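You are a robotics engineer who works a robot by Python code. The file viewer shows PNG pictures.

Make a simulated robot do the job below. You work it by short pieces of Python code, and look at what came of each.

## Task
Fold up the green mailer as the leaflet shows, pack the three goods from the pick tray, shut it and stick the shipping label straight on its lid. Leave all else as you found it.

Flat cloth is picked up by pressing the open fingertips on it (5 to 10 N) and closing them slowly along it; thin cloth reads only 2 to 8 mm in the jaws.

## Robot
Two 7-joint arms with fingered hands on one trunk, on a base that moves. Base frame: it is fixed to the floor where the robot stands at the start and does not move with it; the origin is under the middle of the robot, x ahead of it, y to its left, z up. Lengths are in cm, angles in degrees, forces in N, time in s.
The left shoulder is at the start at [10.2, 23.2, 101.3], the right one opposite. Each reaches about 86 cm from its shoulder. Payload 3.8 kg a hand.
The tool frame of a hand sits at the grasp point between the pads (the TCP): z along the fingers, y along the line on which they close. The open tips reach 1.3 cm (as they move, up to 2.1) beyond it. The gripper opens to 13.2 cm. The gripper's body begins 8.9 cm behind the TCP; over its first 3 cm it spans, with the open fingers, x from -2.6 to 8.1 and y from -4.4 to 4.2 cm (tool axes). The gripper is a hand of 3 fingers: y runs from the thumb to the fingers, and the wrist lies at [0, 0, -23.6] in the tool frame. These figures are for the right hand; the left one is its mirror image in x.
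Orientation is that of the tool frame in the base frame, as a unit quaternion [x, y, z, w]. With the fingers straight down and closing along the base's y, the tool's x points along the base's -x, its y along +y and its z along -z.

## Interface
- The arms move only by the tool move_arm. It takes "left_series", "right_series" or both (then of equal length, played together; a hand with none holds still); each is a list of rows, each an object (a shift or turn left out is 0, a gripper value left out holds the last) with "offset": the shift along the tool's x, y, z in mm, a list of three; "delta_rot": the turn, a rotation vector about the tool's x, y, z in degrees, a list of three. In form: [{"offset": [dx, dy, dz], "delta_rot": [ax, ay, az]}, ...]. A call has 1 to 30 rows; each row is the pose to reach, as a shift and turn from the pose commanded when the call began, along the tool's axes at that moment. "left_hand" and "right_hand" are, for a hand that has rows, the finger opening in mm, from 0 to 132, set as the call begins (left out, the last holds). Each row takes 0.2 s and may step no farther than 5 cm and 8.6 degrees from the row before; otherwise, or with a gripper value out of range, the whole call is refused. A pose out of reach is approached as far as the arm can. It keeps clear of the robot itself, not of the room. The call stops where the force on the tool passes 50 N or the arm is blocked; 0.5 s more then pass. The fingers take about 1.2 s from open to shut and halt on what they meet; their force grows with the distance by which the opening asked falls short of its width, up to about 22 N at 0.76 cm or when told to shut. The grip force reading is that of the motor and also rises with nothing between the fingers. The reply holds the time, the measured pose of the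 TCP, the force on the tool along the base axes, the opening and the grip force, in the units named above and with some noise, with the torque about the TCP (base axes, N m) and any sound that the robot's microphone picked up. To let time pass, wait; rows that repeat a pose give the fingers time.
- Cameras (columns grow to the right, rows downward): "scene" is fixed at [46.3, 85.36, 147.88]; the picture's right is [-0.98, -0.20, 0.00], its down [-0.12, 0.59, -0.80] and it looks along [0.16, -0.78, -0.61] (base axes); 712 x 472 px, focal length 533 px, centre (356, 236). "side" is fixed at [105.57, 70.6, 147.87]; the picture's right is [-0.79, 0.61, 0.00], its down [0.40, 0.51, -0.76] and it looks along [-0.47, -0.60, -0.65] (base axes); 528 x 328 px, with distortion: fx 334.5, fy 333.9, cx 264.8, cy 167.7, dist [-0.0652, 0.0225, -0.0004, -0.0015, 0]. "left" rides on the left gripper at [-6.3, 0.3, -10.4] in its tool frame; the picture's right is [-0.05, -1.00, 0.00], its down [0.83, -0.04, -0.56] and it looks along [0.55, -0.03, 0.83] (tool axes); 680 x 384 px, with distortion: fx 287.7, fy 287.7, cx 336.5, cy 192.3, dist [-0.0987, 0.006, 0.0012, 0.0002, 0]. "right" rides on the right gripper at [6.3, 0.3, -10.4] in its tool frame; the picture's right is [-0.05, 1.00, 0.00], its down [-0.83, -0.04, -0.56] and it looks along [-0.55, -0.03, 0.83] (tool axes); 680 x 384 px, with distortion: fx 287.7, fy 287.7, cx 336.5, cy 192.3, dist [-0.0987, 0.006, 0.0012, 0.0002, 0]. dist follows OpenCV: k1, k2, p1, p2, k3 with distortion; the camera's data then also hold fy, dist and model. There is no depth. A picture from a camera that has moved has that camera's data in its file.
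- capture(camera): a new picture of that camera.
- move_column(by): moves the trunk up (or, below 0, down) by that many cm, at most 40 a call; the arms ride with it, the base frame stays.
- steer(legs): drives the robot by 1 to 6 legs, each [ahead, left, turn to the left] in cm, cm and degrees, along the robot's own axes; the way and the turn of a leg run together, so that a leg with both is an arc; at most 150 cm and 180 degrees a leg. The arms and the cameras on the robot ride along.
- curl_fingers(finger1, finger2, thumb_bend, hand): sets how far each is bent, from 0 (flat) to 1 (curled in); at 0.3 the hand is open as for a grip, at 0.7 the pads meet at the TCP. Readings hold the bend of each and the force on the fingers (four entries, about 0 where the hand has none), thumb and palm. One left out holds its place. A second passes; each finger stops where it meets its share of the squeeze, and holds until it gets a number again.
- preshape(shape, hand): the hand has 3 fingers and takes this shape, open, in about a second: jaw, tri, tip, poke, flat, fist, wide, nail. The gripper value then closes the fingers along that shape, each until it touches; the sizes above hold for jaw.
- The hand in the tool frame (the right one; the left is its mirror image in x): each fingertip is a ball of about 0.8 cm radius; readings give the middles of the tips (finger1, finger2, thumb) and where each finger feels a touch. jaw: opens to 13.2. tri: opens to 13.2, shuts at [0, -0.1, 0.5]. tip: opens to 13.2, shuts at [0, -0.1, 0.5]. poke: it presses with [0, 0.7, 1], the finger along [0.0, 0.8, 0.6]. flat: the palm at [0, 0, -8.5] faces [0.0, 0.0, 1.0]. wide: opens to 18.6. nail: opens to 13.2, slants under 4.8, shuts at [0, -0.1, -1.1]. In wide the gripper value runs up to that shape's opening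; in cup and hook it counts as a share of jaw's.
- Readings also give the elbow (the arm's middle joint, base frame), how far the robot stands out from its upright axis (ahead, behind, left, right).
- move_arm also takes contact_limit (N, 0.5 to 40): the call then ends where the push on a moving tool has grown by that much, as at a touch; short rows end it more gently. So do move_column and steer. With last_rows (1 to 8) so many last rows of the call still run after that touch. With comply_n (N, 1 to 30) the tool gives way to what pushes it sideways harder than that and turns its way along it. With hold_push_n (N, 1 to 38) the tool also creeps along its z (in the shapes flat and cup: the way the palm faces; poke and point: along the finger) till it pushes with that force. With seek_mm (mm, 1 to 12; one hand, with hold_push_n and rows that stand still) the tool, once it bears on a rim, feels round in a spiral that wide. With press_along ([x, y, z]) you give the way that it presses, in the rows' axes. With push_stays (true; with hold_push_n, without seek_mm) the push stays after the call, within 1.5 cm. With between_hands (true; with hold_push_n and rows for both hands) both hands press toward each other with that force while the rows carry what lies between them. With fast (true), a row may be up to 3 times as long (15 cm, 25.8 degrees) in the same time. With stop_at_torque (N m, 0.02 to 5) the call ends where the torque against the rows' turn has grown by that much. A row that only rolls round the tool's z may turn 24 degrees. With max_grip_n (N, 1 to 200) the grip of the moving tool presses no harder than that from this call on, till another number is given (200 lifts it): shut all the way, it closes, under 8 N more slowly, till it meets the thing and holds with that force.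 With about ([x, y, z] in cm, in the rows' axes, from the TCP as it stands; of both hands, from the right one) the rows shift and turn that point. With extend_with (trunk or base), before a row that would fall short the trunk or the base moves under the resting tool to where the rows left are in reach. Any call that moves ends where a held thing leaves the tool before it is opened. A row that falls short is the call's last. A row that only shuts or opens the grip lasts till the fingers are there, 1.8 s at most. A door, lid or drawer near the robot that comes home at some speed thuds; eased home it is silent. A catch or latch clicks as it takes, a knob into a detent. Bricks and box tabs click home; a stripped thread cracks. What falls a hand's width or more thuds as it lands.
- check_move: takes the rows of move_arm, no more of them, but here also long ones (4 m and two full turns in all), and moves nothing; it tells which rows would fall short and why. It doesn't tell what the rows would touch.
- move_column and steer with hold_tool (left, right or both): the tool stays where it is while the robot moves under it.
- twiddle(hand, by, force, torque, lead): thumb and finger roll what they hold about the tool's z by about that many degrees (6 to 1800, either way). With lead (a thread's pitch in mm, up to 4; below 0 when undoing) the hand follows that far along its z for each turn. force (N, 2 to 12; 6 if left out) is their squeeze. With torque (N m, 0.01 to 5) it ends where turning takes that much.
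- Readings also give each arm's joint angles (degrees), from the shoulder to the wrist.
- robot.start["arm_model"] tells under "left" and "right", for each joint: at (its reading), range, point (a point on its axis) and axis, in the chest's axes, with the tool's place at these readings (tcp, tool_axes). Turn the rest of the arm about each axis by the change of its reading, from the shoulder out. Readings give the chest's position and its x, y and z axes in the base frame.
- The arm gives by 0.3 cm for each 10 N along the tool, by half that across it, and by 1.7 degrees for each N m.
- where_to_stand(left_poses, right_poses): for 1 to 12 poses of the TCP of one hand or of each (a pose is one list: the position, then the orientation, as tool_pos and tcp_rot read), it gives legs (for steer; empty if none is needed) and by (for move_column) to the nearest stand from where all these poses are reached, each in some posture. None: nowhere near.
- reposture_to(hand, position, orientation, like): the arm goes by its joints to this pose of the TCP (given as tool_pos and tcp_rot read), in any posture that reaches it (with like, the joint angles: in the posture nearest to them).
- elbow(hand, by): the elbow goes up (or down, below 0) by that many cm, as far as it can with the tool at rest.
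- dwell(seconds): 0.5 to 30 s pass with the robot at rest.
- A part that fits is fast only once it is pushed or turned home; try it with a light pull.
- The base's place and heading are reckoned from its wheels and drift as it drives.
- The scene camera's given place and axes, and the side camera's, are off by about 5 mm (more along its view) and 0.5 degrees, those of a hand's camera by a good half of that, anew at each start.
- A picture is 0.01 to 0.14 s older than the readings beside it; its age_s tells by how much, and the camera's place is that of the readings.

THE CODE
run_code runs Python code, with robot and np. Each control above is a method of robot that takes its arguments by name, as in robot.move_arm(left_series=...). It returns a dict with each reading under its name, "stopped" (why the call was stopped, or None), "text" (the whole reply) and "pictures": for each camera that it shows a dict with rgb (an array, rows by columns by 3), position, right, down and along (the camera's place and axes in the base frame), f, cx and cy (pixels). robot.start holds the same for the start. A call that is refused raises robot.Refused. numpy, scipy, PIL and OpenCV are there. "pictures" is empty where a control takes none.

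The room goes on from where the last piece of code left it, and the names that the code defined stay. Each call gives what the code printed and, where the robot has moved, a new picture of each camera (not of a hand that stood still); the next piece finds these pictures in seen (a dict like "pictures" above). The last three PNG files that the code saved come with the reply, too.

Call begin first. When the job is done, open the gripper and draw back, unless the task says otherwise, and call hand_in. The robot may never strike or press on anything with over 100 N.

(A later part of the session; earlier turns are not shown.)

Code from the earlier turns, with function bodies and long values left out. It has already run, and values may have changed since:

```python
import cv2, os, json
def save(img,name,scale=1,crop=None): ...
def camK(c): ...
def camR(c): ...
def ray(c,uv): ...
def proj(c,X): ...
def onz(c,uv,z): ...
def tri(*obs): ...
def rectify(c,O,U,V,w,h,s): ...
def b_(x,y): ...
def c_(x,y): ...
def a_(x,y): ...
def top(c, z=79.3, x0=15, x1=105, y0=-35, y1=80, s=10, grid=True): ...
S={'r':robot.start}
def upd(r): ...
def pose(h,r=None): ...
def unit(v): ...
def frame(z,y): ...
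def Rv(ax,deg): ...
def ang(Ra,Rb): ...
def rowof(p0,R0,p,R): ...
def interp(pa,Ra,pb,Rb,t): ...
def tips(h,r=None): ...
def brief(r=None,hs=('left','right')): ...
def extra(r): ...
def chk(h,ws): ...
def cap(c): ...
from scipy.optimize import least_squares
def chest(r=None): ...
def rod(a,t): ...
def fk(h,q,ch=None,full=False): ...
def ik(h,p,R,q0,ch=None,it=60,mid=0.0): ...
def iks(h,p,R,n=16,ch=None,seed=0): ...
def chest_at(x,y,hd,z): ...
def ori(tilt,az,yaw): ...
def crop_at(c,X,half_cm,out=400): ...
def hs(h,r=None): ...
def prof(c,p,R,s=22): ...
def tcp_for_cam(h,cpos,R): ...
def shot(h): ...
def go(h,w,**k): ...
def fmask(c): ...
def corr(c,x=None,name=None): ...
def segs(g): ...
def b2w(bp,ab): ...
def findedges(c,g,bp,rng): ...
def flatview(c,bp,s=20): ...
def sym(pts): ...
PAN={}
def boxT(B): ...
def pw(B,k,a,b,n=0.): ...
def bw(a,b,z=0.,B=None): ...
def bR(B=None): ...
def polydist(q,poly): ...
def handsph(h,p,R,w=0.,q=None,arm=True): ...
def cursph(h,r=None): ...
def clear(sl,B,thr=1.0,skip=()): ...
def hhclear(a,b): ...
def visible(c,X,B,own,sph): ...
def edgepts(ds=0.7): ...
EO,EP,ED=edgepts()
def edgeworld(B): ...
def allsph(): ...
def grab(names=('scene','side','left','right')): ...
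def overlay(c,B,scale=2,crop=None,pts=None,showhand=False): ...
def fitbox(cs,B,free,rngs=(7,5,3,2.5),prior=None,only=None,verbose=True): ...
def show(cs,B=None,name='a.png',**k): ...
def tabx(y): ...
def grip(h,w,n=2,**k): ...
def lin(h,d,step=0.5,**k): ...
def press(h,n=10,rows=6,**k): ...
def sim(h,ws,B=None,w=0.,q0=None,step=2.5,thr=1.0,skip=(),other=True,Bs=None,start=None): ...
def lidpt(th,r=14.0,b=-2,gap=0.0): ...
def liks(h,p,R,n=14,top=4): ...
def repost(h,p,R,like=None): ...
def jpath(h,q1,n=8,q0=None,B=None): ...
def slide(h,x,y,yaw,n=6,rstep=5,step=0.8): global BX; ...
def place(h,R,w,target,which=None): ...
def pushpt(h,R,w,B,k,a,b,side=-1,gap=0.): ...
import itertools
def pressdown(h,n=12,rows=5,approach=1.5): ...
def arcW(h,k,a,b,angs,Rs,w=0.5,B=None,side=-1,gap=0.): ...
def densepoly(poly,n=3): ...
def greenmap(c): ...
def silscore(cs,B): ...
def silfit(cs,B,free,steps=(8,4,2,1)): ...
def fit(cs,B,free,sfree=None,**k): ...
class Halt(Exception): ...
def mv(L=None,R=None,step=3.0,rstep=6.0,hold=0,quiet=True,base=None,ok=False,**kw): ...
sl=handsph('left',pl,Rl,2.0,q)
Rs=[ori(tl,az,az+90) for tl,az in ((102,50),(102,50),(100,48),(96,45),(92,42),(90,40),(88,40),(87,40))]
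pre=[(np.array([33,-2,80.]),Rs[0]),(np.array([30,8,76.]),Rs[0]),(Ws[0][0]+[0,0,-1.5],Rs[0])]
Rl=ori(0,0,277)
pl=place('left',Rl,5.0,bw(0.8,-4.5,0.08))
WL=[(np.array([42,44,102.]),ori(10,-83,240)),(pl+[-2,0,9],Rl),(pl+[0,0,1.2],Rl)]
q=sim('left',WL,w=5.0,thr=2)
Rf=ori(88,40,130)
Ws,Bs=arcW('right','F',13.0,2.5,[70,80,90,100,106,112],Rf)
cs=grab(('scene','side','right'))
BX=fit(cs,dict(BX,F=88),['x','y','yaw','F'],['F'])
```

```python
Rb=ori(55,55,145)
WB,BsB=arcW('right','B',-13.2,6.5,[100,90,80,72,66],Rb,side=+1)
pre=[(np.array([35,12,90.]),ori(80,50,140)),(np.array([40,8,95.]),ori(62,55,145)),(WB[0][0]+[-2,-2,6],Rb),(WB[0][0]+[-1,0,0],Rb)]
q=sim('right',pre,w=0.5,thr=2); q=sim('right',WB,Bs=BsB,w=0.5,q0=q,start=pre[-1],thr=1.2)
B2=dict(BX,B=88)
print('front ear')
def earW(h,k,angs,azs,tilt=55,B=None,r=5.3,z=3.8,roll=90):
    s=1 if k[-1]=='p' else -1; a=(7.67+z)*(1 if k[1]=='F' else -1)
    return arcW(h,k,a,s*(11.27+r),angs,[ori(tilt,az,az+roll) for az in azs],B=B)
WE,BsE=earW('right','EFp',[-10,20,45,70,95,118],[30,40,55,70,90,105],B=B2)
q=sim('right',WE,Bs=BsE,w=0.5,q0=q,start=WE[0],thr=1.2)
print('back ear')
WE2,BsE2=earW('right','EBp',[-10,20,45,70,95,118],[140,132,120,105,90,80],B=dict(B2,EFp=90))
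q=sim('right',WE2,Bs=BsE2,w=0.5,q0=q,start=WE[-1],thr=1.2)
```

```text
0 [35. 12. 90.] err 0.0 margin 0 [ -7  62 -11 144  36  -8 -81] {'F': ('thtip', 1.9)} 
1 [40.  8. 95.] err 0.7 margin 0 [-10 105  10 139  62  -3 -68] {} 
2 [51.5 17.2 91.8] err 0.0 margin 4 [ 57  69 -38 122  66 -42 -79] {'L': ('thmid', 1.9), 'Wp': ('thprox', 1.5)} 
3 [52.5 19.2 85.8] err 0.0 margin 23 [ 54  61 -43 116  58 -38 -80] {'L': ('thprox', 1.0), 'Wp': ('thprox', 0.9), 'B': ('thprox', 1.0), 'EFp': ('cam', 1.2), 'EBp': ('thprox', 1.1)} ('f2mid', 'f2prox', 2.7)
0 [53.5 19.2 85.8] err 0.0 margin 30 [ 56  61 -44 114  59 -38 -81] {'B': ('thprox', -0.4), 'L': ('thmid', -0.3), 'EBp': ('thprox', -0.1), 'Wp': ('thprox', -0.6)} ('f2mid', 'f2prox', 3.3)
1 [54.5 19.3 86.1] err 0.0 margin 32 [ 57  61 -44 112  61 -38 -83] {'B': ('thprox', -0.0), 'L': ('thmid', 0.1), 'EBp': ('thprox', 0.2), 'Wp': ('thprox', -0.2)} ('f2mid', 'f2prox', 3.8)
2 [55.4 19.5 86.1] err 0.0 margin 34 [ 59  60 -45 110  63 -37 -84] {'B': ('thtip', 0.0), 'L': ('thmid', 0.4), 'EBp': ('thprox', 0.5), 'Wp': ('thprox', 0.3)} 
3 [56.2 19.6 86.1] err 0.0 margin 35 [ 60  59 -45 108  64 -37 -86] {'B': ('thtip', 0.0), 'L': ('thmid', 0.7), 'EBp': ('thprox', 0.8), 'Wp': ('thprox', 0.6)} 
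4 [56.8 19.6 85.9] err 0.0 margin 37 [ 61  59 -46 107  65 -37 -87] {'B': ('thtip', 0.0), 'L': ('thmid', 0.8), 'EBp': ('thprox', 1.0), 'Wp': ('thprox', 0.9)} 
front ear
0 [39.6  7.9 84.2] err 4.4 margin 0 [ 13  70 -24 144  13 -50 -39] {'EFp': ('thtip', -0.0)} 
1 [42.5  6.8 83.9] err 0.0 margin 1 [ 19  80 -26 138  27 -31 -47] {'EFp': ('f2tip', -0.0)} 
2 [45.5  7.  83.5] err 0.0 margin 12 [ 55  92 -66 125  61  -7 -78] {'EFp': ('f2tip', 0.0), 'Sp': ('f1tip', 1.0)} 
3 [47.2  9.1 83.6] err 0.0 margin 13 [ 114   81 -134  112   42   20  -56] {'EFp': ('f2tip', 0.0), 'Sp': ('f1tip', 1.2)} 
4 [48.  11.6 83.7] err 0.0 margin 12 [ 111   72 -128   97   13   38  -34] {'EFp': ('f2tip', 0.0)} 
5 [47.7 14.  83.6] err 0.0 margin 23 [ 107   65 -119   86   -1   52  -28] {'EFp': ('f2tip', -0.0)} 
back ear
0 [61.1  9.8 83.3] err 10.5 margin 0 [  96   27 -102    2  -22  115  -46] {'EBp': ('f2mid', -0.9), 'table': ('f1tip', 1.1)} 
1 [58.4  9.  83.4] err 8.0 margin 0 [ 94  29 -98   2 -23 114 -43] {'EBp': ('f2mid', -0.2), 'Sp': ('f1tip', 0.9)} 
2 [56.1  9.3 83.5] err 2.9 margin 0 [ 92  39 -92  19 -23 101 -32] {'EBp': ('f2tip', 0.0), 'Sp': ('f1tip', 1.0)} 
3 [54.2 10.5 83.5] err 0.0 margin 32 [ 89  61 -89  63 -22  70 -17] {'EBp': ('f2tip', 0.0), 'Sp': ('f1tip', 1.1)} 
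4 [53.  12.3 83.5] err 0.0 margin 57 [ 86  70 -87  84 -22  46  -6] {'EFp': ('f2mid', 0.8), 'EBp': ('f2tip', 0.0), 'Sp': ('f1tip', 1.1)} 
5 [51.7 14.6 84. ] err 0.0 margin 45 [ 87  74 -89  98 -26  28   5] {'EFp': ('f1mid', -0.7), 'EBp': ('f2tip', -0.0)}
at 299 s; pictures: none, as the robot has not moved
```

```python
Rb=ori(55,75,75)
WB,BsB=arcW('right','B',-13.0,8.5,[100,90,80,72,66],Rb,side=+1)
pre=[(np.array([36,12,86.]),ori(88,55,145)),(np.array([38,-2,92.]),ori(78,70,130)),(np.array([46,2,92.]),ori(58,75,80)),(WB[0][0]+[-1.5,-4,3],Rb),(WB[0][0]+[-1,0,0],Rb)]
q=sim('right',pre,w=0.5,thr=2); q=sim('right',WB,Bs=BsB,w=0.5,q0=q,start=pre[-1],thr=1.2); print(chk('right',pre+WB))
print('front ear')
WE,BsE=earW('right','EFp',[-10,20,45,70,95,118],[75,78,82,90,97,100],B=B2,roll=0)
q=sim('right',WE,Bs=BsE,w=0.5,q0=q,start=WB[0],thr=1.2)
print('back ear')
WE2,BsE2=earW('right','EBp',[-10,20,45,70,95,118],[117,114,110,103,97,94],B=dict(B2,EFp=90),roll=0)
q=sim('right',WE2,Bs=BsE2,w=0.5,q0=q,start=WE[-1],thr=1.2)
```

```text
0 [36. 12. 86.] err 0.0 margin 11 [  2  67 -27 129  32  15 -81] {'F': ('thtip', 1.9)} 
1 [38. -2. 92.] err 0.0 margin 15 [  7 109 -32 114  30  52 -25] {} 
2 [46.  2. 92.] err 0.0 margin 28 [ 46  98 -43 110 -25  40  91] {} 
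3 [52.  12.3 87.8] err 0.0 margin 34 [ 70  78 -63 103 -50  33 119] {'Wp': ('f2mid', 1.8)} 
4 [52.5 16.3 84.8] err 0.0 margin 40 [ 75  72 -71 102 -53  27 122] {'B': ('f2mid', 1.1), 'L': ('f2mid', 1.1), 'EBp': ('f2tip', 1.8), 'Wp': ('f2mid', 1.4)} 
0 [53.5 16.3 84.8] err 0.0 margin 44 [ 76  71 -71  99 -52  28 120] {'B': ('f2mid', -0.4), 'L': ('f2mid', -0.4), 'Wp': ('f2prox', -0.3)} 
1 [54.4 16.4 85. ] err 0.0 margin 46 [ 77  70 -71  97 -50  29 119] {'B': ('f2mid', -0.0), 'L': ('f2mid', -0.0), 'Wp': ('f2prox', 0.6)} 
2 [55.3 16.5 85.1] err 0.0 margin 49 [ 78  69 -72  95 -49  30 118] {'B': ('f2tip', -0.0), 'L': ('f2mid', 0.3)} 
3 [56.1 16.6 85. ] err 0.0 margin 51 [ 78  68 -72  93 -48  31 117] {'B': ('f2tip', 0.0), 'L': ('f2mid', 0.6)} 
4 [56.6 16.7 84.9] err 0.0 margin 52 [ 79  67 -73  91 -47  31 116] {'B': ('f2tip', 0.0), 'L': ('f2mid', 0.9)} 
every row is in reach
right fingertips at the last pose, as now bent (base frame): [[55.6, 17.9, 85.3], [58.0, 17.5, 85.4], [56.4, 16.4, 83.6]]
front ear
0 [39.1  6.5 83.4] err 0.0 margin 21 [ 50  96 -63 123 -29  21  90] {'EFp': ('f2mid', -0.2)} 
1 [41.9  6.6 83.5] err 0.0 margin 24 [ 55  92 -64 116 -32  28  92] {'EFp': ('f2mid', -0.1)} 
2 [43.9  7.7 83.7] err 0.0 margin 34 [ 60  87 -65 110 -34  34  94] {'EFp': ('f2mid', -0.1), 'Ip': ('thprox', 0.9)} 
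3 [45.4  9.4 83.7] err 0.0 margin 41 [ 65  81 -65 102 -37  44  93] {'EFp': ('f2mid', -0.0), 'Rp': ('thprox', 1.1), 'Ip': ('thprox', 1.0)} 
4 [47.1 11.6 83.8] err 0.0 margin 46 [ 70  74 -66  94 -38  52  92] {'EFp': ('f1tip', 0.0), 'Sp': ('thprox', 1.0), 'Rp': ('thprox', 1.1)} 
5 [47.8 14.  83.8] err 0.0 margin 53 [ 73  69 -68  90 -40  54  93] {'EFp': ('f1tip', -0.0), 'Sp': ('thprox', 1.1)} 
back ear
0 [61.1  9.3 83.4] err 4.4 margin 0 [ 93  31 -73   2 -41 106  58] {'EBp': ('f1mid', -0.1), 'table': ('thprox', 1.0)} 
1 [58.4  8.7 83.5] err 2.6 margin 0 [ 90  36 -72  11 -40 103  61] {'EBp': ('f1mid', -0.1), 'table': ('thprox', 1.1)} 
2 [56.1  9.2 83.6] err 0.0 margin 29 [ 83  52 -70  46 -37  86  74] {'EBp': ('f1mid', -0.1), 'Rp': ('thmid', 1.2), 'Ip': ('thprox', 0.8), 'table': ('thprox', 1.2)} 
3 [54.3 10.5 83.6] err 0.0 margin 43 [ 79  61 -69  65 -36  71  82] {'EBp': ('f1mid', -0.0), 'Sp': ('thmid', 1.2), 'Rp': ('thprox', 1.0), 'Ip': ('thprox', 0.9)} 
4 [52.  12.3 83.7] err 0.0 margin 50 [ 76  67 -69  80 -37  58  90] {'EFp': ('f1tip', 1.1), 'EBp': ('f2tip', 0.0), 'Sp': ('thprox', 0.9), 'Rp': ('thprox', 1.0)} 
5 [50.8 14.4 83.7] err 0.0 margin 56 [ 76  68 -71  88 -38  50  95] {'EFp': ('f1mid', 0.9), 'EBp': ('f2tip', 0.0), 'Sp': ('thprox', 1.0)}
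at 299 s; pictures: scene, side
```

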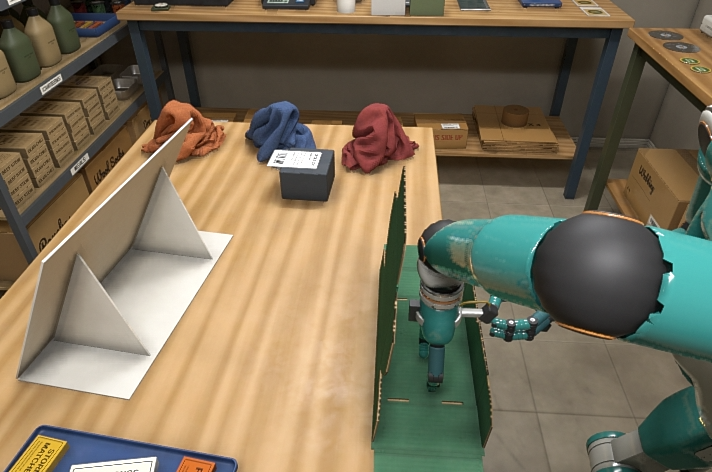

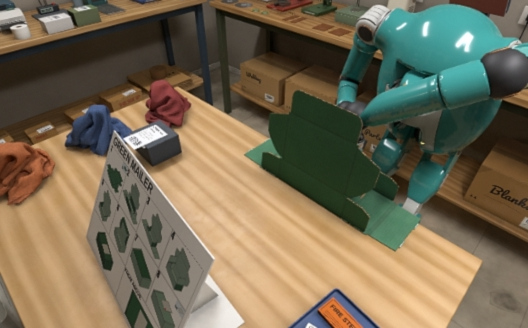

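```python
WB,BsB=arcW('right','B',-12.6,8.5,[100,90,80,74,68],Rb,side=+1)
pre[-1]=(WB[0][0]+[-1,0,0],Rb)
go('right',pre)
go('right',WB,step=0.5,hold=2); brief()
cs=grab(('scene','side')); upd(robot.dwell(seconds=3))
go('right',[WB[2],WB[0],pre[-1]],step=0.7,hold=3)
B1=fit(cs,dict(BX,B=68),['B','L'])
cs=grab(('scene','side','right')); BX=fit(cs,dict(BX,B=88),['x','y','yaw','F','B','L'],['B','L']); show(cs[::2])
```

```text
t 308.2 stopped: None {}
  left [46.34 29.81 81.78] z [ 0. -0. -1.] y [ 0.12 -0.99  0.  ] F [0.2, 1.3, 19.2] w 4.9 g 0.1 ff [3.3, 6.4, 0.0, 0.1, 8.3, 0.0]
  right [56.36 16.61 84.44] z [ 0.21  0.79 -0.58] y [0.15 0.56 0.82] F [-2.3, 0.4, 0.5] w 0.43 g 0.0 ff [0.0, 1.0, 0.0, 0.0, 0.1, 0.1]
 sil {'B': 67.8, 'L': -2.8}
{'B': 65.9, 'L': -0.6} [('scene', 376, 0.43), ('side', 512, 0.41)]
 sil {'B': 74.2, 'L': -0.8}
{'x': 48.0, 'y': 24.7, 'yaw': 187.6, 'F': 87.2, 'B': 74.3, 'L': -1.2} [('scene', 420, 0.38), ('side', 442, 0.44), ('right', 134, 0.33)]
at 313 s; pictures: scene, right, side, a.png
```

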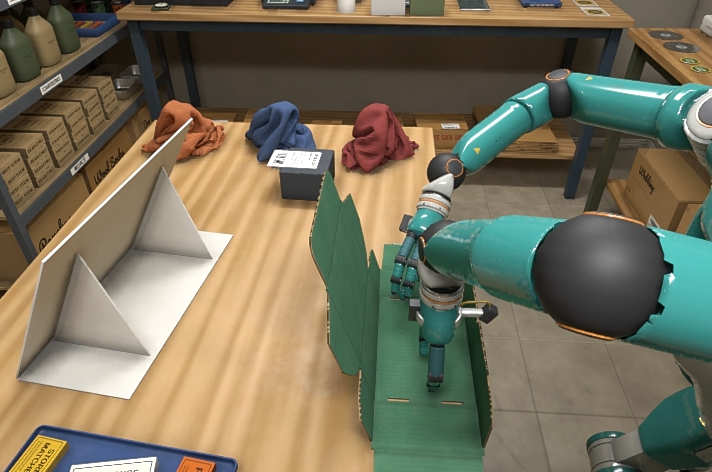

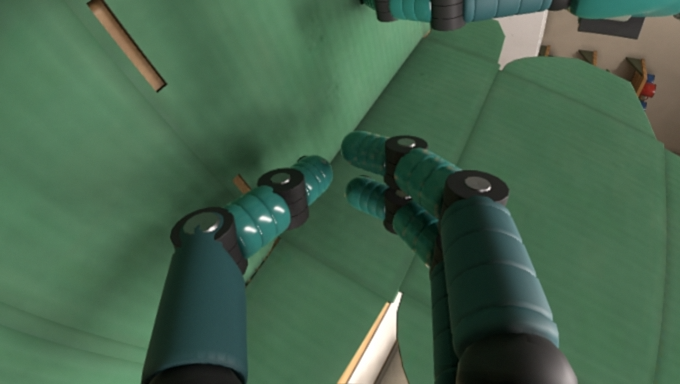

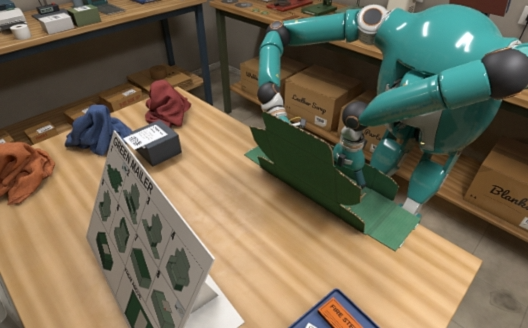

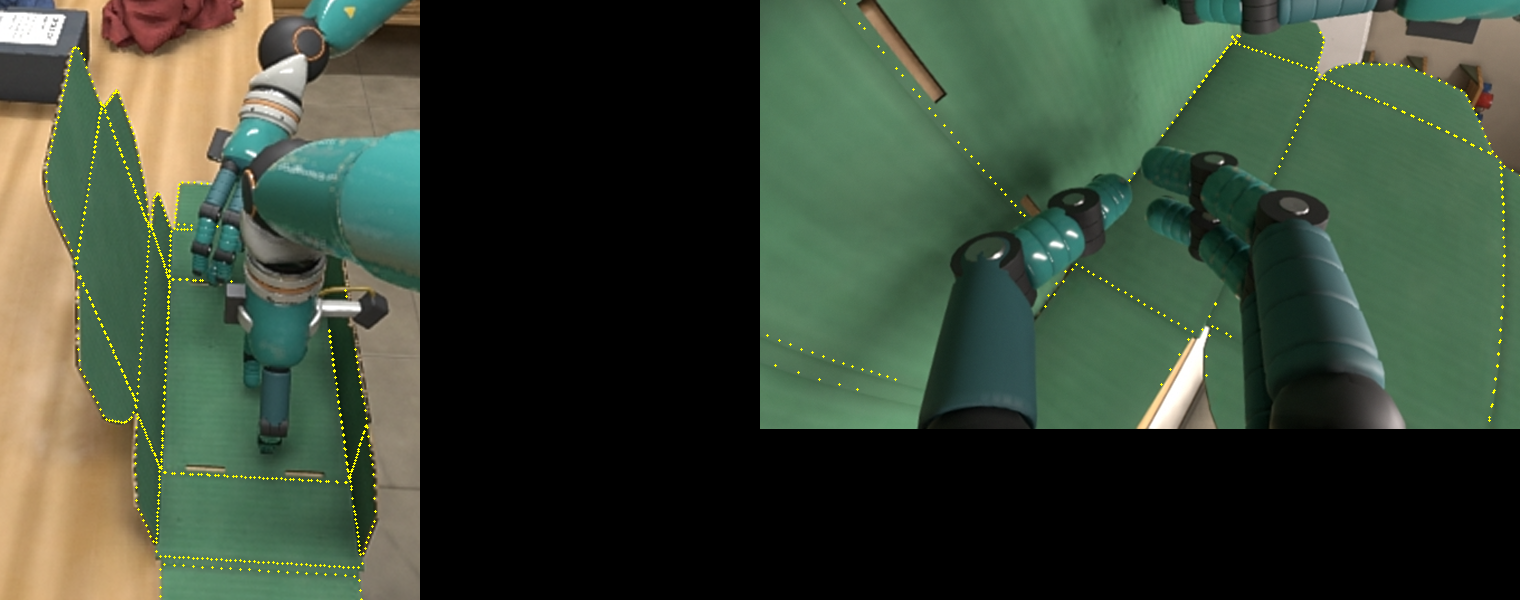

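```python
BX.update(L=0.)
Rl=ori(20,7,277); pl=place('left',Rl,4.0,bw(0.5,-3.0,0.08))
q=sim('left',[(pose('left')[0]+[0,0,2],pose('left')[1]),(pl+[0,0,1.5],Rl),(pl,Rl)],w=4.0,thr=1.5); sl=handsph('left',pl,Rl,4.0,q); print([(t,clear(sl,dict(BX,B=t),2.5,('base','table'))) for t in (105,115)])
for tl,az,rl in ((60,104,0),(65,106,-15),(60,108,20),(65,97,60)):
    Rb=ori(tl,az,az+rl); print(tl,az,rl)
    WB,BsB=arcW('right','B',-13.0,9.5,[72,90,110],Rb)
    sim('right',WB,Bs=BsB,w=0.5,start=WB[0],thr=0.8,other=sl)
```

```text
0 [46.3 29.8 83.8] err 0.0 margin 5 [ 126   37 -113   94  -70   56  166] {} 
1 [46.8 28.5 83.5] err 11.3 margin 0 [ 159    2 -147  107  -48    8  172] {} 
2 [46.8 28.5 82. ] err 12.6 margin 0 [ 158   -1 -147  106  -38    6  168] {'base': ('f1tip', 0.0), 'table': ('f1tip', 0.2)} 
[(105, [('F', 'cam', 1.9)]), (115, [('F', 'cam', 1.9), ('L', 'wrist', 1.7), ('T', 'wrist', 1.2)])]
60 104 0
0 [60.7 15.9 84.4] err 0.0 margin 23 [ 86  37 -58  25 -44  89  76] {'B': ('f1mid', -0.7), 'L': ('f1mid', -0.9), 'EBp': ('f1mid', 0.4), 'Wp': ('f1mid', -0.9)} 
1 [59.1 15.7 84.9] err 0.0 margin 31 [ 82  44 -58  41 -43  83  81] {'B': ('f1mid', -0.0), 'L': ('f1mid', -0.0), 'EBp': ('f1mid', 0.8), 'Wp': ('f1mid', 0.0)} 
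2 [57.2 15.5 84.9] err 0.0 margin 36 [ 79  48 -58  51 -42  79  84] {'B': ('f1tip', 0.0), 'L': ('f1mid', 0.7), 'EBp': ('thdist', 0.7)} 
65 106 -15
0 [60.4 15.8 84.1] err 0.9 margin 8 [ 88  31 -60  11 -40  96  83] {'B': ('f1mid', -0.2), 'L': ('f1mid', -0.3), 'EBp': ('f1mid', 0.5), 'Wp': ('f1prox', -0.4)} 
1 [58.8 15.6 84.6] err 0.0 margin 24 [ 83  39 -60  29 -38  90  89] {'B': ('f1tip', -0.0), 'L': ('f1mid', 0.4), 'EBp': ('thprox', 0.4), 'Wp': ('f1mid', 0.6)} 
2 [56.5 15.8 85.6] err 0.0 margin 29 [ 79  47 -60  48 -36  82  95] {'B': ('thdist', -0.0), 'L': ('f1dist', 0.5), 'EBp': ('thprox', -0.6)} 
60 108 20
0 [60.9 16.4 84.8] err 1.0 margin 8 [ 90  30 -56  11 -49  97  50] {'B': ('f1mid', -0.7), 'L': ('f1mid', -0.4), 'EBp': ('f1mid', 0.2), 'Wp': ('palm', -0.5)} 
1 [59.3 16.1 85.3] err 0.0 margin 23 [ 86  38 -56  29 -47  91  57] {'B': ('f1mid', -0.6), 'L': ('f1mid', -0.6), 'EBp': ('f1mid', 0.3), 'Wp': ('f1prox', -0.7)} 
2 [57.5 15.9 85.3] err 0.0 margin 29 [ 81  44 -56  43 -46  86  61] {'B': ('f1tip', -0.0), 'L': ('f1mid', 0.1), 'EBp': ('f1mid', 0.8), 'Wp': ('f1mid', 0.4)} 
65 97 60
0 [60.8 16.5 85.7] err 0.0 margin 34 [ 76  42 -43  42 -51  81  27] {'B': ('f1dist', -0.6), 'L': ('f2mid', -0.6), 'EBp': ('f1mid', 0.4), 'Wp': ('f2mid', 0.1)} 
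1 [59.2 16.3 86.3] err 0.0 margin 37 [ 73  45 -43  52 -50  77  30] {'B': ('f1dist', -0.5), 'L': ('f2mid', -0.8), 'EBp': ('f1mid', 0.1), 'Wp': ('f2prox', -1.0)} 
2 [57.4 16.1 86.2] err 0.0 margin 41 [ 70  49 -43  60 -49  74  32] {'B': ('f1mid', -0.9), 'L': ('f1mid', -0.5), 'EBp': ('f1mid', -0.3), 'Wp': ('f1prox', -0.8)}
at 313 s; pictures: none, as the robot has not moved
```

```python
def holdsearch(h,states,tilts,azs,rolls,As,Bs_,w=0.8,q0=None,top=6,others=(),skip=('base','table')):
    out=[]; q0=q0 if q0 is not None else S['r'][h+'_joint angles']
    for tilt,az,roll,a,b in itertools.product(tilts,azs,rolls,As,Bs_):
        R=ori(tilt,az,roll); p=place(h,R,w,bw(a,b,0.08)); sl=handsph(h,p,R,w)
        cl=sum([clear(sl,B,5,skip) for B in states],[]); m=min([c[2] for c in cl]+[5]+[hhclear(sl,o)[2] for o in others])
        out.append((m,tilt,az,roll,a,b,p,R,cl))
    res=[]
    for o in sorted(out,key=lambda o:-o[0])[:40]:
        q,e,mg=ik(h,o[6],o[7],q0,it=30,mid=0.7)
        if e<0.3 and mg>8:
            res.append(o); print(o[:6],'margin',round(mg),np.round(q).astype(int),sorted(o[8],key=lambda c:c[2])[:3])
            if len(res)>=top: break
    return res
HS=holdsearch('left',[dict(BX,B=113),dict(BX,B=90)],(20,30),(7,-25,-50),(187,215,240),(-1,0,1),(-4,),q0=[100,50,-90,100,-66,40,100])
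```

```text
(1.2, 20, 7, 240, 0, -4) margin 16 [ 112   38  -97  106 -111   70  156] [('L', 'palm', 1.2), ('F', 'cam', 1.4), ('T', 'wrist', 1.4)]
(0.9, 20, -25, 240, 1, -4) margin 18 [ 106   45  -92  111 -114   63  154] [('F', 'cam', 0.9), ('F', 'cam', 0.9), ('T', 'wrist', 1.2)]
(0.9, 30, -50, 187, 1, -4) margin 29 [ 102   54  -93  115 -119   46  101] [('F', 'f2prox', 0.9), ('F', 'f2prox', 0.9), ('L', 'thprox', 1.0)]
(0.8, 20, 7, 215, 0, -4) margin 38 [ 116   37 -102  106 -109   67  132] [('L', 'palm', 0.8), ('B', 'thprox', 1.1), ('F', 'f1prox', 1.4)]
(0.8, 20, 7, 240, 1, -4) margin 14 [ 112   38  -97  108 -112   71  158] [('F', 'f1prox', 0.8), ('F', 'f1prox', 0.8), ('L', 'palm', 2.2)]
(0.8, 20, -25, 187, 1, -4) margin 33 [ 111   45  -99  111 -112   58  103] [('F', 'f2prox', 0.8), ('F', 'f2prox', 0.8), ('T', 'wrist', 1.0)]
at 313 s; pictures: none, as the robot has not moved
```

```python
Rl=ori(20,7,236); pl=place('left',Rl,0.8,bw(0.3,-4.0,0.08)); p,R=pose('left')
WL=[(p+[0,0,2.5],R),(p+[0,0,3],ori(0,0,236)),(pl+[0,0,2.5],Rl),(pl+[0,0,1.2],Rl)]
go('left',WL[0],step=0.8); go('left',WL[1:],left_hand=8,hold=2); pressdown('left',15)
Rb=ori(60,101,101-8)
WB,BsB=arcW('right','B',-13.0,9.5,[60,75,90,100,106,111],Rb)
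p,R=pose('right')
pre=[(p+[-1,-13,5],R),(np.array([56,-1,89.]),ori(60,92,88)),(np.array([63,3,86.]),ori(60,96,90)),(WB[0][0]+[1,-5,0.5],ori(60,98,91)),WB[0]]
q=sim('right',pre,w=0.5,thr=2); sim('right',WB,Bs=BsB,w=0.5,q0=q,start=WB[0],thr=0.8); print(chk('right',pre+WB))
```

```text
left pressing: tips z [81.1  81.45 81.8 ] F [-2.42, -2.17, 11.73] ff [16.2, 0.0, 0.0, 0.0, 0.0, 0.0] None
0 [51.5  3.3 89.5] err 0.0 margin 42 [ 62  87 -56  98 -36  44 103] {} 
1 [56. -1. 89.] err 0.0 margin 34 [ 71  70 -56  59 -32  80  86] {} 
2 [63.  3. 86.] err 1.7 margin 14 [ 85  46 -64  17 -36  95  77] {} 
3 [62.4 10.9 84.1] err 1.2 margin 8 [ 88  36 -66  11 -35  93  77] {'EBp': ('f1tip', 1.1), 'table': ('thprox', 1.3), 'Wp': ('f1prox', 1.4)} 
4 [61.4 15.9 83.6] err 0.0 margin 13 [ 87  36 -67  22 -35  86  82] {'B': ('f1mid', 0.8), 'EBp': ('f1mid', 0.9), 'Wp': ('f1prox', 0.2), 'table': ('thprox', 0.8), 'L': ('f1mid', 0.7)} 
0 [61.4 15.9 83.6] err 0.0 margin 20 [ 87  36 -67  22 -35  86  82] {'B': ('f1mid', -0.9), 'L': ('f1mid', -0.7), 'EBp': ('f1mid', 0.3), 'Wp': ('f1mid', -0.6), 'table': ('thprox', 0.8)} 
1 [60.3 15.7 84.4] err 0.0 margin 34 [ 85  43 -67  37 -35  80  87] {'B': ('f1mid', -0.4), 'L': ('f1mid', -0.5), 'EBp': ('f1mid', 0.5), 'Wp': ('f1prox', -1.0)} 
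2 [58.9 15.5 84.8] err 0.0 margin 38 [ 83  48 -67  47 -34  76  89] {'B': ('f1tip', -0.0), 'L': ('f1mid', 0.2), 'EBp': ('thprox', 0.5), 'Wp': ('f1mid', 0.3)} 
3 [58.  15.4 84.9] err 0.0 margin 41 [ 82  50 -67  52 -34  74  90] {'B': ('f1tip', -0.0), 'L': ('f1mid', 0.6), 'EBp': ('thprox', 0.1), 'Wp': ('f1mid', 0.8)} 
4 [57.4 15.3 84.8] err 0.0 margin 42 [ 81  52 -68  54 -34  73  91] {'B': ('f1tip', 0.0), 'L': ('f1mid', 0.8), 'EBp': ('thprox', -0.2)} 
5 [56.5 15.8 85.8] err 0.0 margin 44 [ 81  54 -68  60 -34  70  93] {'B': ('f1tip', -0.0), 'L': ('f1dist', 0.5), 'EBp': ('thprox', -0.4)} 
right hand would fall short: row 3, 4 (row 3: the arm is stretched; short by 1.7 cm and 1.0 degrees; another posture of the arm reaches the last pose; with extend_with the robot looks for a place from which the rows are in reach)
right fingertips at the last pose, as now bent (base frame): [[55.3, 16.6, 86.4], [57.7, 16.9, 86.2], [56.4, 15.6, 84.5]]
at 322 s; pictures: scene, left, side
```

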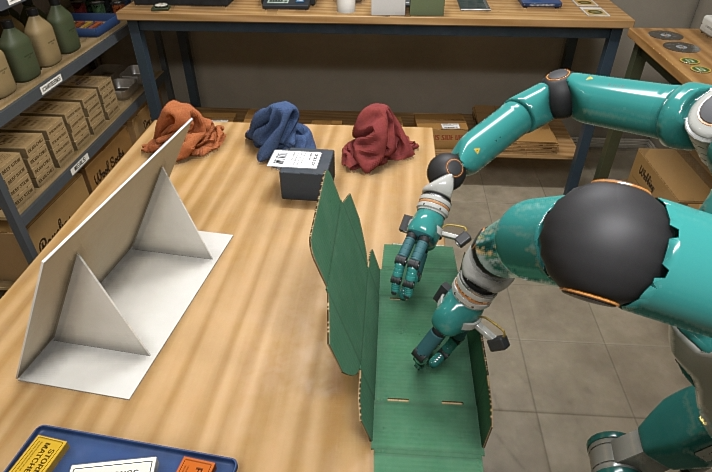

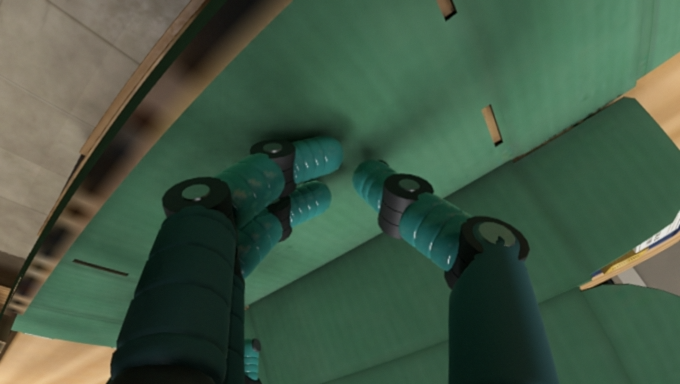

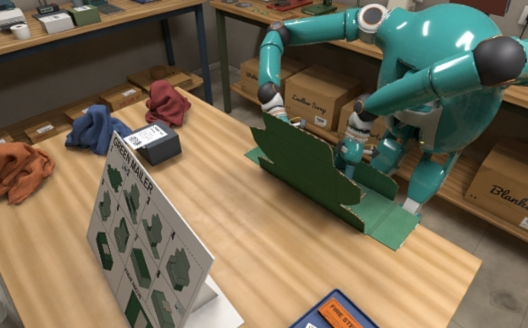

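```python
r=upd(robot.move_column(by=-6,hold_tool='both')); brief(); print(r['chest position'],r['left_joint angles'],extra(r).get('left_still pressing with'))
pre=[(p+[-1,-13,5],R),(np.array([56,-1,89.]),ori(60,90,86)),(np.array([63,3,86.]),ori(60,94,88)),(WB[0][0]+[1.3,-5,0.5],ori(60,98,91)),(WB[0][0]+[0.6,0,0.3],Rb)]
q=sim('right',pre,w=0.5,thr=2); print(chk('right',pre+WB))
```

```text
t 323.6 stopped: None {}
  left [47.31 28.86 82.17] z [ 0.34  0.04 -0.94] y [-0.51 -0.83 -0.22] F [-1.8, 2.7, 18.1] w 0.81 g 0.0 ff [17.4, 0.0, 0.0, 0.0, 0.0, 0.1]
  right [52.54 16.48 84.38] z [ 0.21  0.79 -0.58] y [0.15 0.56 0.82] F [0.4, -0.1, -0.5] w 0.45 g 0.1 ff [0.0, 0.0, 0.1, 0.0, 0.0, 0.1]
[2.55, 25.36, 106.38] [141.0, 39.5, -112.6, 112.4, -96.9, 59.0, 157.1] 15
0 [51.5  3.3 89.5] err 0.0 margin 34 [ 73  98 -55 105 -31  45 107] {} 
1 [56. -1. 89.] err 0.0 margin 39 [ 78  83 -55  72 -28  76  93] {} 
2 [63.  3. 86.] err 0.0 margin 27 [ 91  62 -62  42 -33  87  89] {} 
3 [62.7 10.9 84.1] err 0.0 margin 29 [ 93  56 -65  47 -33  81  92] {'EBp': ('f1tip', 1.3), 'table': ('thprox', 1.3), 'Wp': ('f1prox', 1.6)} 
4 [62.  15.9 83.9] err 0.0 margin 35 [ 95  53 -68  49 -33  78  94] {'EBp': ('f1mid', 1.4), 'Wp': ('palm', 0.4), 'table': ('thprox', 1.1), 'B': ('f1mid', 1.4), 'L': ('f1mid', 1.2)} 
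every row is in reach
right fingertips at the last pose, as now bent (base frame): [[55.3, 16.4, 86.5], [57.6, 16.7, 86.3], [56.4, 15.4, 84.6]]
at 324 s; pictures: scene, side
```

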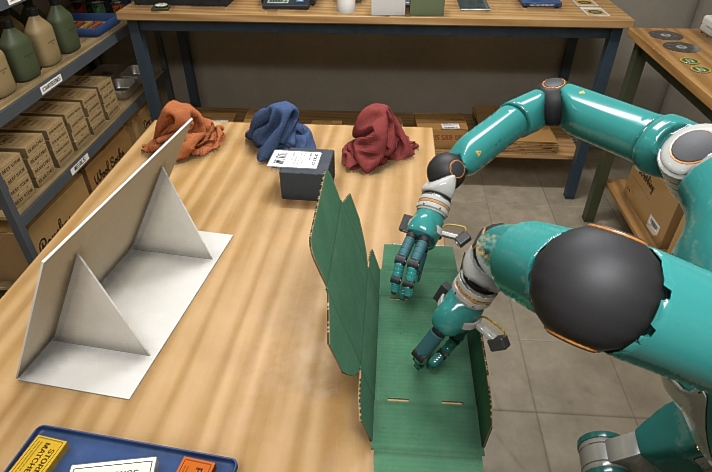

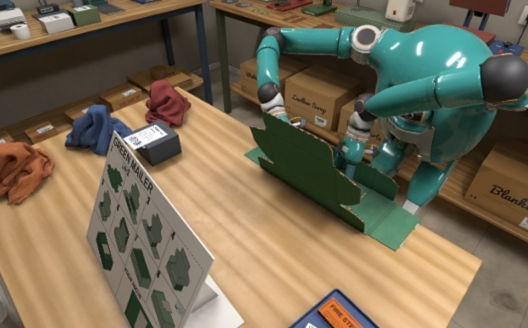

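```python
go('right',pre)
go('right',WB[1:5],step=0.5,hold=2); brief()
cs=grab(('scene','side')); upd(robot.dwell(seconds=4))
go('right',[WB[2],WB[1],(WB[1][0]+[0.6,0,0],Rb)],step=0.7,hold=3)
B1=fit(cs,dict(BX,B=106),['B','L'])
cs=grab(('scene','side')); BX=fit(cs,dict(BX,B=86),['x','y','yaw','F','B','L'],['B','L'])
```

```text
t 330.1 stopped: None {}
  left [47.39 29.1  82.29] z [ 0.34  0.04 -0.94] y [-0.51 -0.83 -0.22] F [0.3, 3.2, 15.2] w 0.91 g 0.0 ff [14.9, 0.0, 0.1, 0.0, 0.0, 0.1]
  right [57.57 15.34 84.85] z [-0.16  0.85 -0.5 ] y [0.05 0.51 0.86] F [2.2, -0.3, -0.6] w 0.44 g 0.0 ff [1.2, 0.0, 0.0, 0.1, 0.2, 0.0]
 sil {'B': 107.6, 'L': -8.0}
{'B': 104.1, 'L': -3.0} [('scene', 392, 0.21), ('side', 355, 0.19)]
 sil {'B': 90.6, 'L': -5.0}
{'x': 48.0, 'y': 24.6, 'yaw': 187.1, 'F': 86.3, 'B': 91.6, 'L': -6.3} [('scene', 474, 0.47), ('side', 364, 0.33)]
at 336 s; pictures: scene, right, side
```

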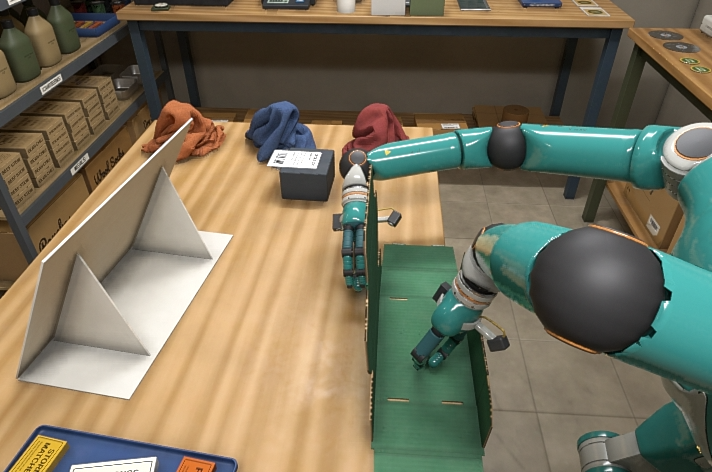

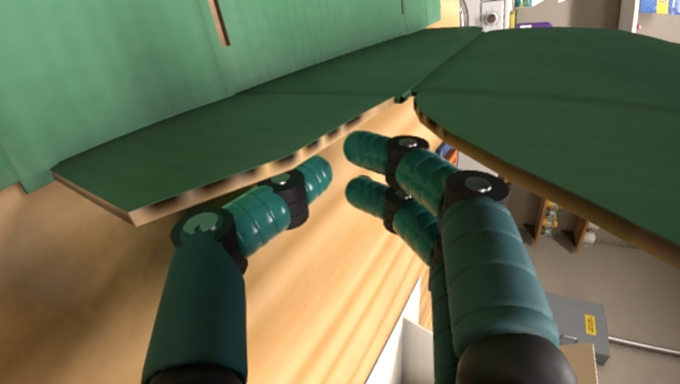

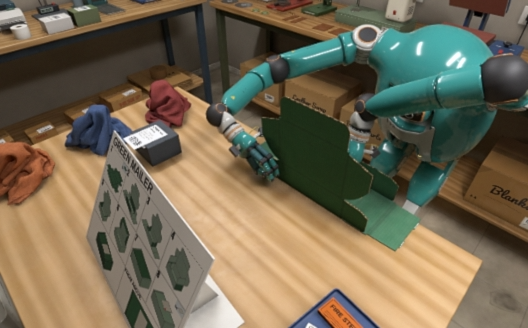

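```python
TB=0.28
def boxT(B):
    R0=Rv([0,0,1],B['yaw'])@Rv([0,1,0],B['ry'])@Rv([1,0,0],B['rx']); T={'base':(R0,np.array([B['x'],B['y'],B['z']]))}
    for k,(par,hp,n,poly) in PAN.items():
        if par is None: continue
        Rp,tp=T[par]; hp=np.array([*hp,B.get('hz',0.)]); Rk=rod(np.array([n[1],-n[0],0.]),np.radians(B[k]))
        T[k]=(Rp@Rk,tp+Rp@(hp-Rk@hp))
    return T
def edgeworld(B,c=None,sides=None):
    T=boxT(B); X=np.zeros_like(EP); D=np.zeros_like(EP); sd_={}
    for k in PAN:
        m=EO==k; R,t=T[k]; s=sides[k] if sides else (0 if c is None else np.sign(((c['position']-t)@R)[2])); sd_[k]=s
        X[m]=EP[m]@R.T+t+R[:,2]*s*TB/2; D[m]=ED[m]@R.T
    edgeworld.sides=sd_
    return X,D
def overlay(c,B,scale=2,crop=None,pts=None,showhand=False):
    im=cv2.resize(c['rgb'],None,fx=scale,fy=scale,interpolation=cv2.INTER_CUBIC); X,_=edgeworld(B,c); v=visible(c,X,B,EO,c.get('sph')); uv=proj(c,X)
    for (u,w),ok in zip(uv,v):
        if ok and u>-100: cv2.circle(im,(int((u+.5)*scale),int((w+.5)*scale)),1,(255,255,0),-1)
    if pts is not None:
        for u,w in proj(c,pts): cv2.circle(im,(int((u+.5)*scale),int((w+.5)*scale)),4,(255,0,0),1)
    if crop is not None: im=im[int(crop[1]*scale):int(crop[3]*scale),int(crop[0]*scale):int(crop[2]*scale)]
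    return im
def fitbox(cs,B,free,rngs=(7,5,3,2.5),prior=None,only=None,verbose=True):
    B=dict(B); B0=dict(B); G=[]
    for c in cs:
        im=cv2.GaussianBlur(c['rgb'].astype(np.float32),(0,0),0.7); s=im.sum(2)+30
        G.append(np.dstack([(im[...,1]-im[...,0])/s*5,(im[...,1]-im[...,2])/s*3,np.log(s)*0.6]))
    for rng in rngs:
        obs=[]; T=boxT(B)
        for c,Gi in zip(cs,G):
            X,D=edgeworld(B,c); sides=edgeworld.sides
            uv=proj(c,X); H,W=c['rgb'].shape[:2]
            ok=visible(c,X,B,EO,c.get('sph'))&(uv[:,0]>4)&(uv[:,0]<W-5)&(uv[:,1]>4)&(uv[:,1]<H-5)
            N=np.array([T[k][0][:,2] for k in EO]); V_=X-c['position']; dist=np.linalg.norm(V_,axis=1); ok&=abs((N*V_).sum(1))/dist>0.06
            if only is not None: ok&=np.isin(EO,only)
            idx=np.where(ok)[0]
            if len(idx)==0: continue
            t=proj(c,X[idx]+D[idx]*0.1)-uv[idx]; t/=np.linalg.norm(t,axis=1)[:,None]+1e-9; n=np.c_[-t[:,1],t[:,0]]
            k=1.0 if c['name'] in('scene','side') else 2.0
            o=np.arange(-rng*k,rng*k+.01,0.33); v=0
            for sh in (-1.5,0,1.5):
                q=(uv[idx][:,None]+o[None,:,None]*n[:,None]+sh*t[:,None]).astype(np.float32); v=v+cv2.remap(Gi,q[...,0],q[...,1],cv2.INTER_LINEAR)/3
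            gr=np.linalg.norm(v[:,4:]-v[:,:-4],axis=2); oo=o[2:-2]; j=(np.sqrt(gr)*(1-0.4*(oo/(rng*k))**2)).argmax(1); st=gr[np.arange(len(j)),j]
            good=(st>0.06)&(j>0)&(j<len(oo)-1); wt=np.minimum(st/0.25,1)*np.minimum(1,dist[idx]/c['f']/0.1)
            obs.append((c,idx[good],(uv[idx]+oo[j][:,None]*n)[good],n[good],wt[good],sides))
        sig=np.array([(prior or {}).get(k,3. if k in ('x','y','z','hz') else 25.) for k in free])
        def res(x,split=False):
            Bn=dict(B,**dict(zip(free,x)))
            r=[((proj(c,edgeworld(Bn,None,sd_)[0][i])-u)*n).sum(1)*w if len(i) else np.zeros(0) for c,i,u,n,w,sd_ in obs]
            return r if split else np.r_[np.concatenate(r),(x-np.array([B0[k] for k in free]))/sig]
        x=least_squares(res,[B[k] for k in free],loss='cauchy',f_scale=max(rng/4,0.6),max_nfev=15).x; B.update(zip(free,map(float,x)))
    if verbose: print({k:round(B[k],2 if k in('z','hz') else 1) for k in free},[(o[0]['name'],len(r),round(float(np.median(abs(r))),2)) for o,r in zip(obs,res(x,True)) if len(r)])
    return B
def show(cs,B=None,name='a.png',H0=520,**k):
    B=B or BX; X,_=edgeworld(B); tiles=[]
    for c in cs:
        H,W=c['rgb'].shape[:2]; uv=proj(c,X); uv=uv[uv[:,0]>-5e3]
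        if len(uv)==0: continue
        x0,y0=np.maximum(uv.min(0)-20,0); x1,y1=np.minimum(uv.max(0)+20,[W,H])
        if x1-x0<30 or y1-y0<30: continue
        s=min(760/(x1-x0),H0/(y1-y0)); im=overlay(c,B,s,(x0,y0,x1,y1),**k)[:H0]; t=np.zeros((H0,im.shape[1],3),np.uint8); t[:im.shape[0]]=im; tiles.append(t)
    rows=[[]]
    for t in tiles:
        if sum(a.shape[1] for a in rows[-1])+t.shape[1]>1560: rows.append([])
        rows[-1].append(t)
    rows=[np.hstack(r) for r in rows]; Wm=max(r.shape[1] for r in rows)
    save(np.vstack([np.pad(r,((0,0),(0,Wm-r.shape[1]),(0,0))) for r in rows]),name)
cs=grab(); BX.update(z=80.2,hz=0.,B=86.5,L=0.)
B1=fitbox(cs,BX,['x','y','z','yaw','F','B','L','hz','EBp','Wp'],rngs=(6,4,3,2.5)); show(cs,B1)
```

```text
{'x': 47.9, 'y': 24.6, 'z': 80.06, 'yaw': 187.4, 'F': 87.7, 'B': 87.0, 'L': -0.2, 'hz': 0.1, 'EBp': 1.2, 'Wp': 0.1} [('scene', 299, 0.32), ('side', 364, 0.41), ('left', 152, 0.78), ('right', 289, 0.26)]
at 336 s; pictures: a.png
```

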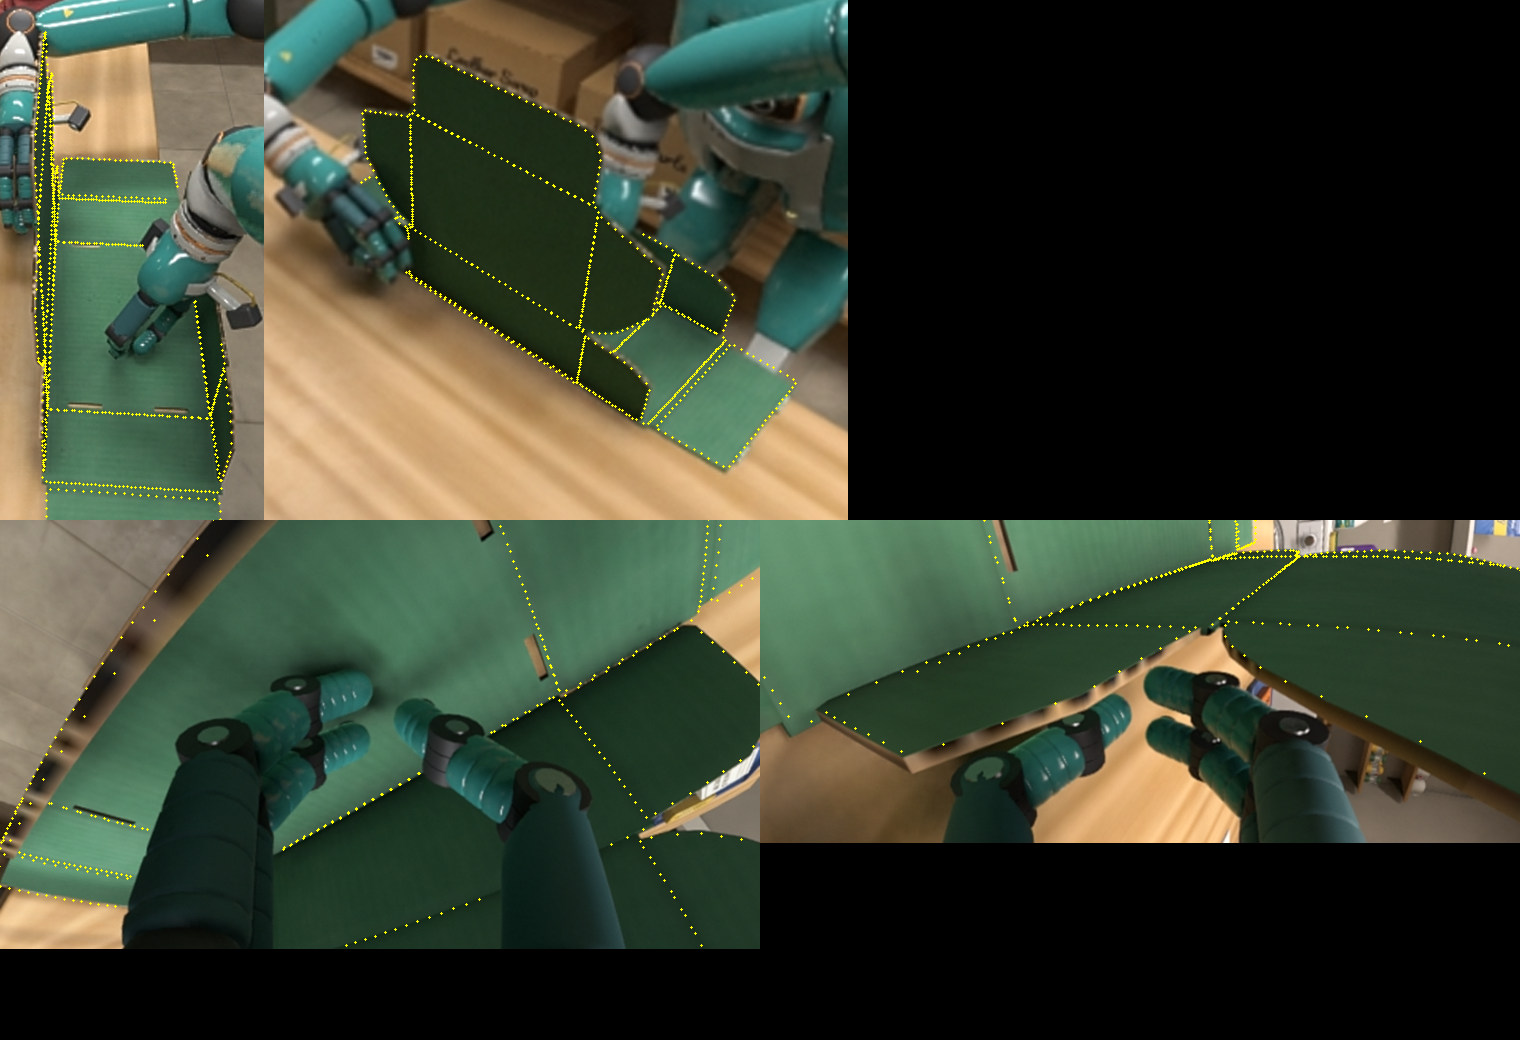

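```python
BX=dict(B1,z=80.13,hz=0.12,EBp=0.,Wp=0.,L=0.); ZT=80.0
def pushpt(h,R,w,B,k,a,b,side=-1,gap=0.):
    Rk,t=boxT(B)[k]; n=Rk[:,2]*side; X=pw(B,k,a,b,0)
    o,lab=handsph(h,np.zeros(3),R,w); f=o[[i for i,l in enumerate(lab) if l.endswith('tip')]]; d=f[:,:3]@n-f[:,3]; wt=np.exp(-(d-d.min())/0.35); m=(f[:,:3]*wt[:,None]).sum(0)/wt.sum(); m=m-n*(m@n)+n*d.min()
    return X+n*(TB/2+gap)-m
WE,BsE=earW('right','EBp',[-14,0,20,45,70,85,100,108,114],[101,102,103,103,101,99,97,96,95],tilt=55,roll=0,z=4.3)
p,R=pose('right')
q=sim('right',[(p+[0.8,-5,0],R),WE[0]],w=0.5,thr=1); sim('right',WE,Bs=BsE,w=0.5,q0=q,start=WE[0],thr=0.8)
go('right',[(p+[0.8,-5,0],R),WE[0]],step=1.5)
go('right',WE[1:],step=0.6,hold=2); brief()
cs1=grab(('scene','right')); upd(robot.dwell(seconds=4))
go('right',[WE[6],WE[5],WE[4],(WE[4][0]+[0,-2,0],WE[4][1])],step=0.8,hold=2)
B1=fitbox(cs1,dict(BX,EBp=113),['EBp','B'],rngs=(10,6,4,2.5))
cs=grab(('scene','side','right')); BX=fitbox(cs,dict(BX,EBp=86),['x','y','yaw','F','B','EBp'],rngs=(10,6,4,2.5)); show(cs[::2])
```

```text
0 [61.7 10.7 84.2] err 0.0 margin 30 [ 91  55 -59  47 -39  85  93] {} 
1 [61.4  9.2 83.9] err 0.0 margin 30 [ 92  58 -61  50 -42  84  87] {} 
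0 [61.4  9.2 83.9] err 0.0 margin 31 [ 92  58 -61  50 -41  83  87] {'EBp': ('f1mid', -0.1)} 
1 [60.3  8.6 83.9] err 0.0 margin 32 [ 91  61 -62  54 -40  83  87] {'EBp': ('f1mid', -0.1)} 
2 [58.5  8.4 84. ] err 0.0 margin 34 [ 89  64 -62  60 -39  81  87] {'EBp': ('f1mid', -0.1)} 
3 [56.2  8.9 84.1] err 0.0 margin 38 [ 87  68 -62  70 -38  76  90] {'EBp': ('f1mid', -0.0)} 
4 [54.1 10.2 84.2] err 0.0 margin 45 [ 85  72 -62  80 -38  69  93] {'EBp': ('f1mid', 0.0)} 
5 [52.6 11.3 84.3] err 0.0 margin 51 [ 84  75 -62  87 -38  63  96] {'EBp': ('f1tip', 0.1)} 
6 [51.3 12.5 84.3] err 0.0 margin 51 [ 83  77 -63  93 -38  58 100] {'EBp': ('f2tip', 0.1)} 
7 [51.  13.2 84.3] err 0.0 margin 48 [ 83  78 -63  95 -39  55 101] {'EBp': ('f2tip', 0.1)} 
8 [50.9 13.8 84.3] err 0.0 margin 47 [ 84  78 -64  97 -39  53 103] {'EBp': ('f2tip', 0.1)} 
t 343.8 stopped: None {}
  left [47.32 28.98 82.29] z [ 0.34  0.04 -0.94] y [-0.51 -0.83 -0.22] F [-0.7, 1.5, 15.7] w 0.81 g 0.1 ff [15.4, 0.0, 0.1, 0.0, 0.0, 0.1]
  right [50.89 13.74 84.37] z [-0.07  0.82 -0.57] y [-0.05  0.57  0.82] F [1.0, -0.7, 0.3] w 0.45 g 0.0 ff [0.1, 0.7, 0.0, 0.0, 0.0, 0.0]
{'EBp': 116.1, 'B': 87.4} [('scene', 239, 0.46), ('right', 206, 0.66)]
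{'x': 47.9, 'y': 24.5, 'yaw': 186.9, 'F': 87.5, 'B': 84.8, 'EBp': 86.9} [('scene', 482, 0.4), ('side', 417, 0.41), ('right', 229, 0.31)]
at 351 s; pictures: scene, right, side, a.png
```

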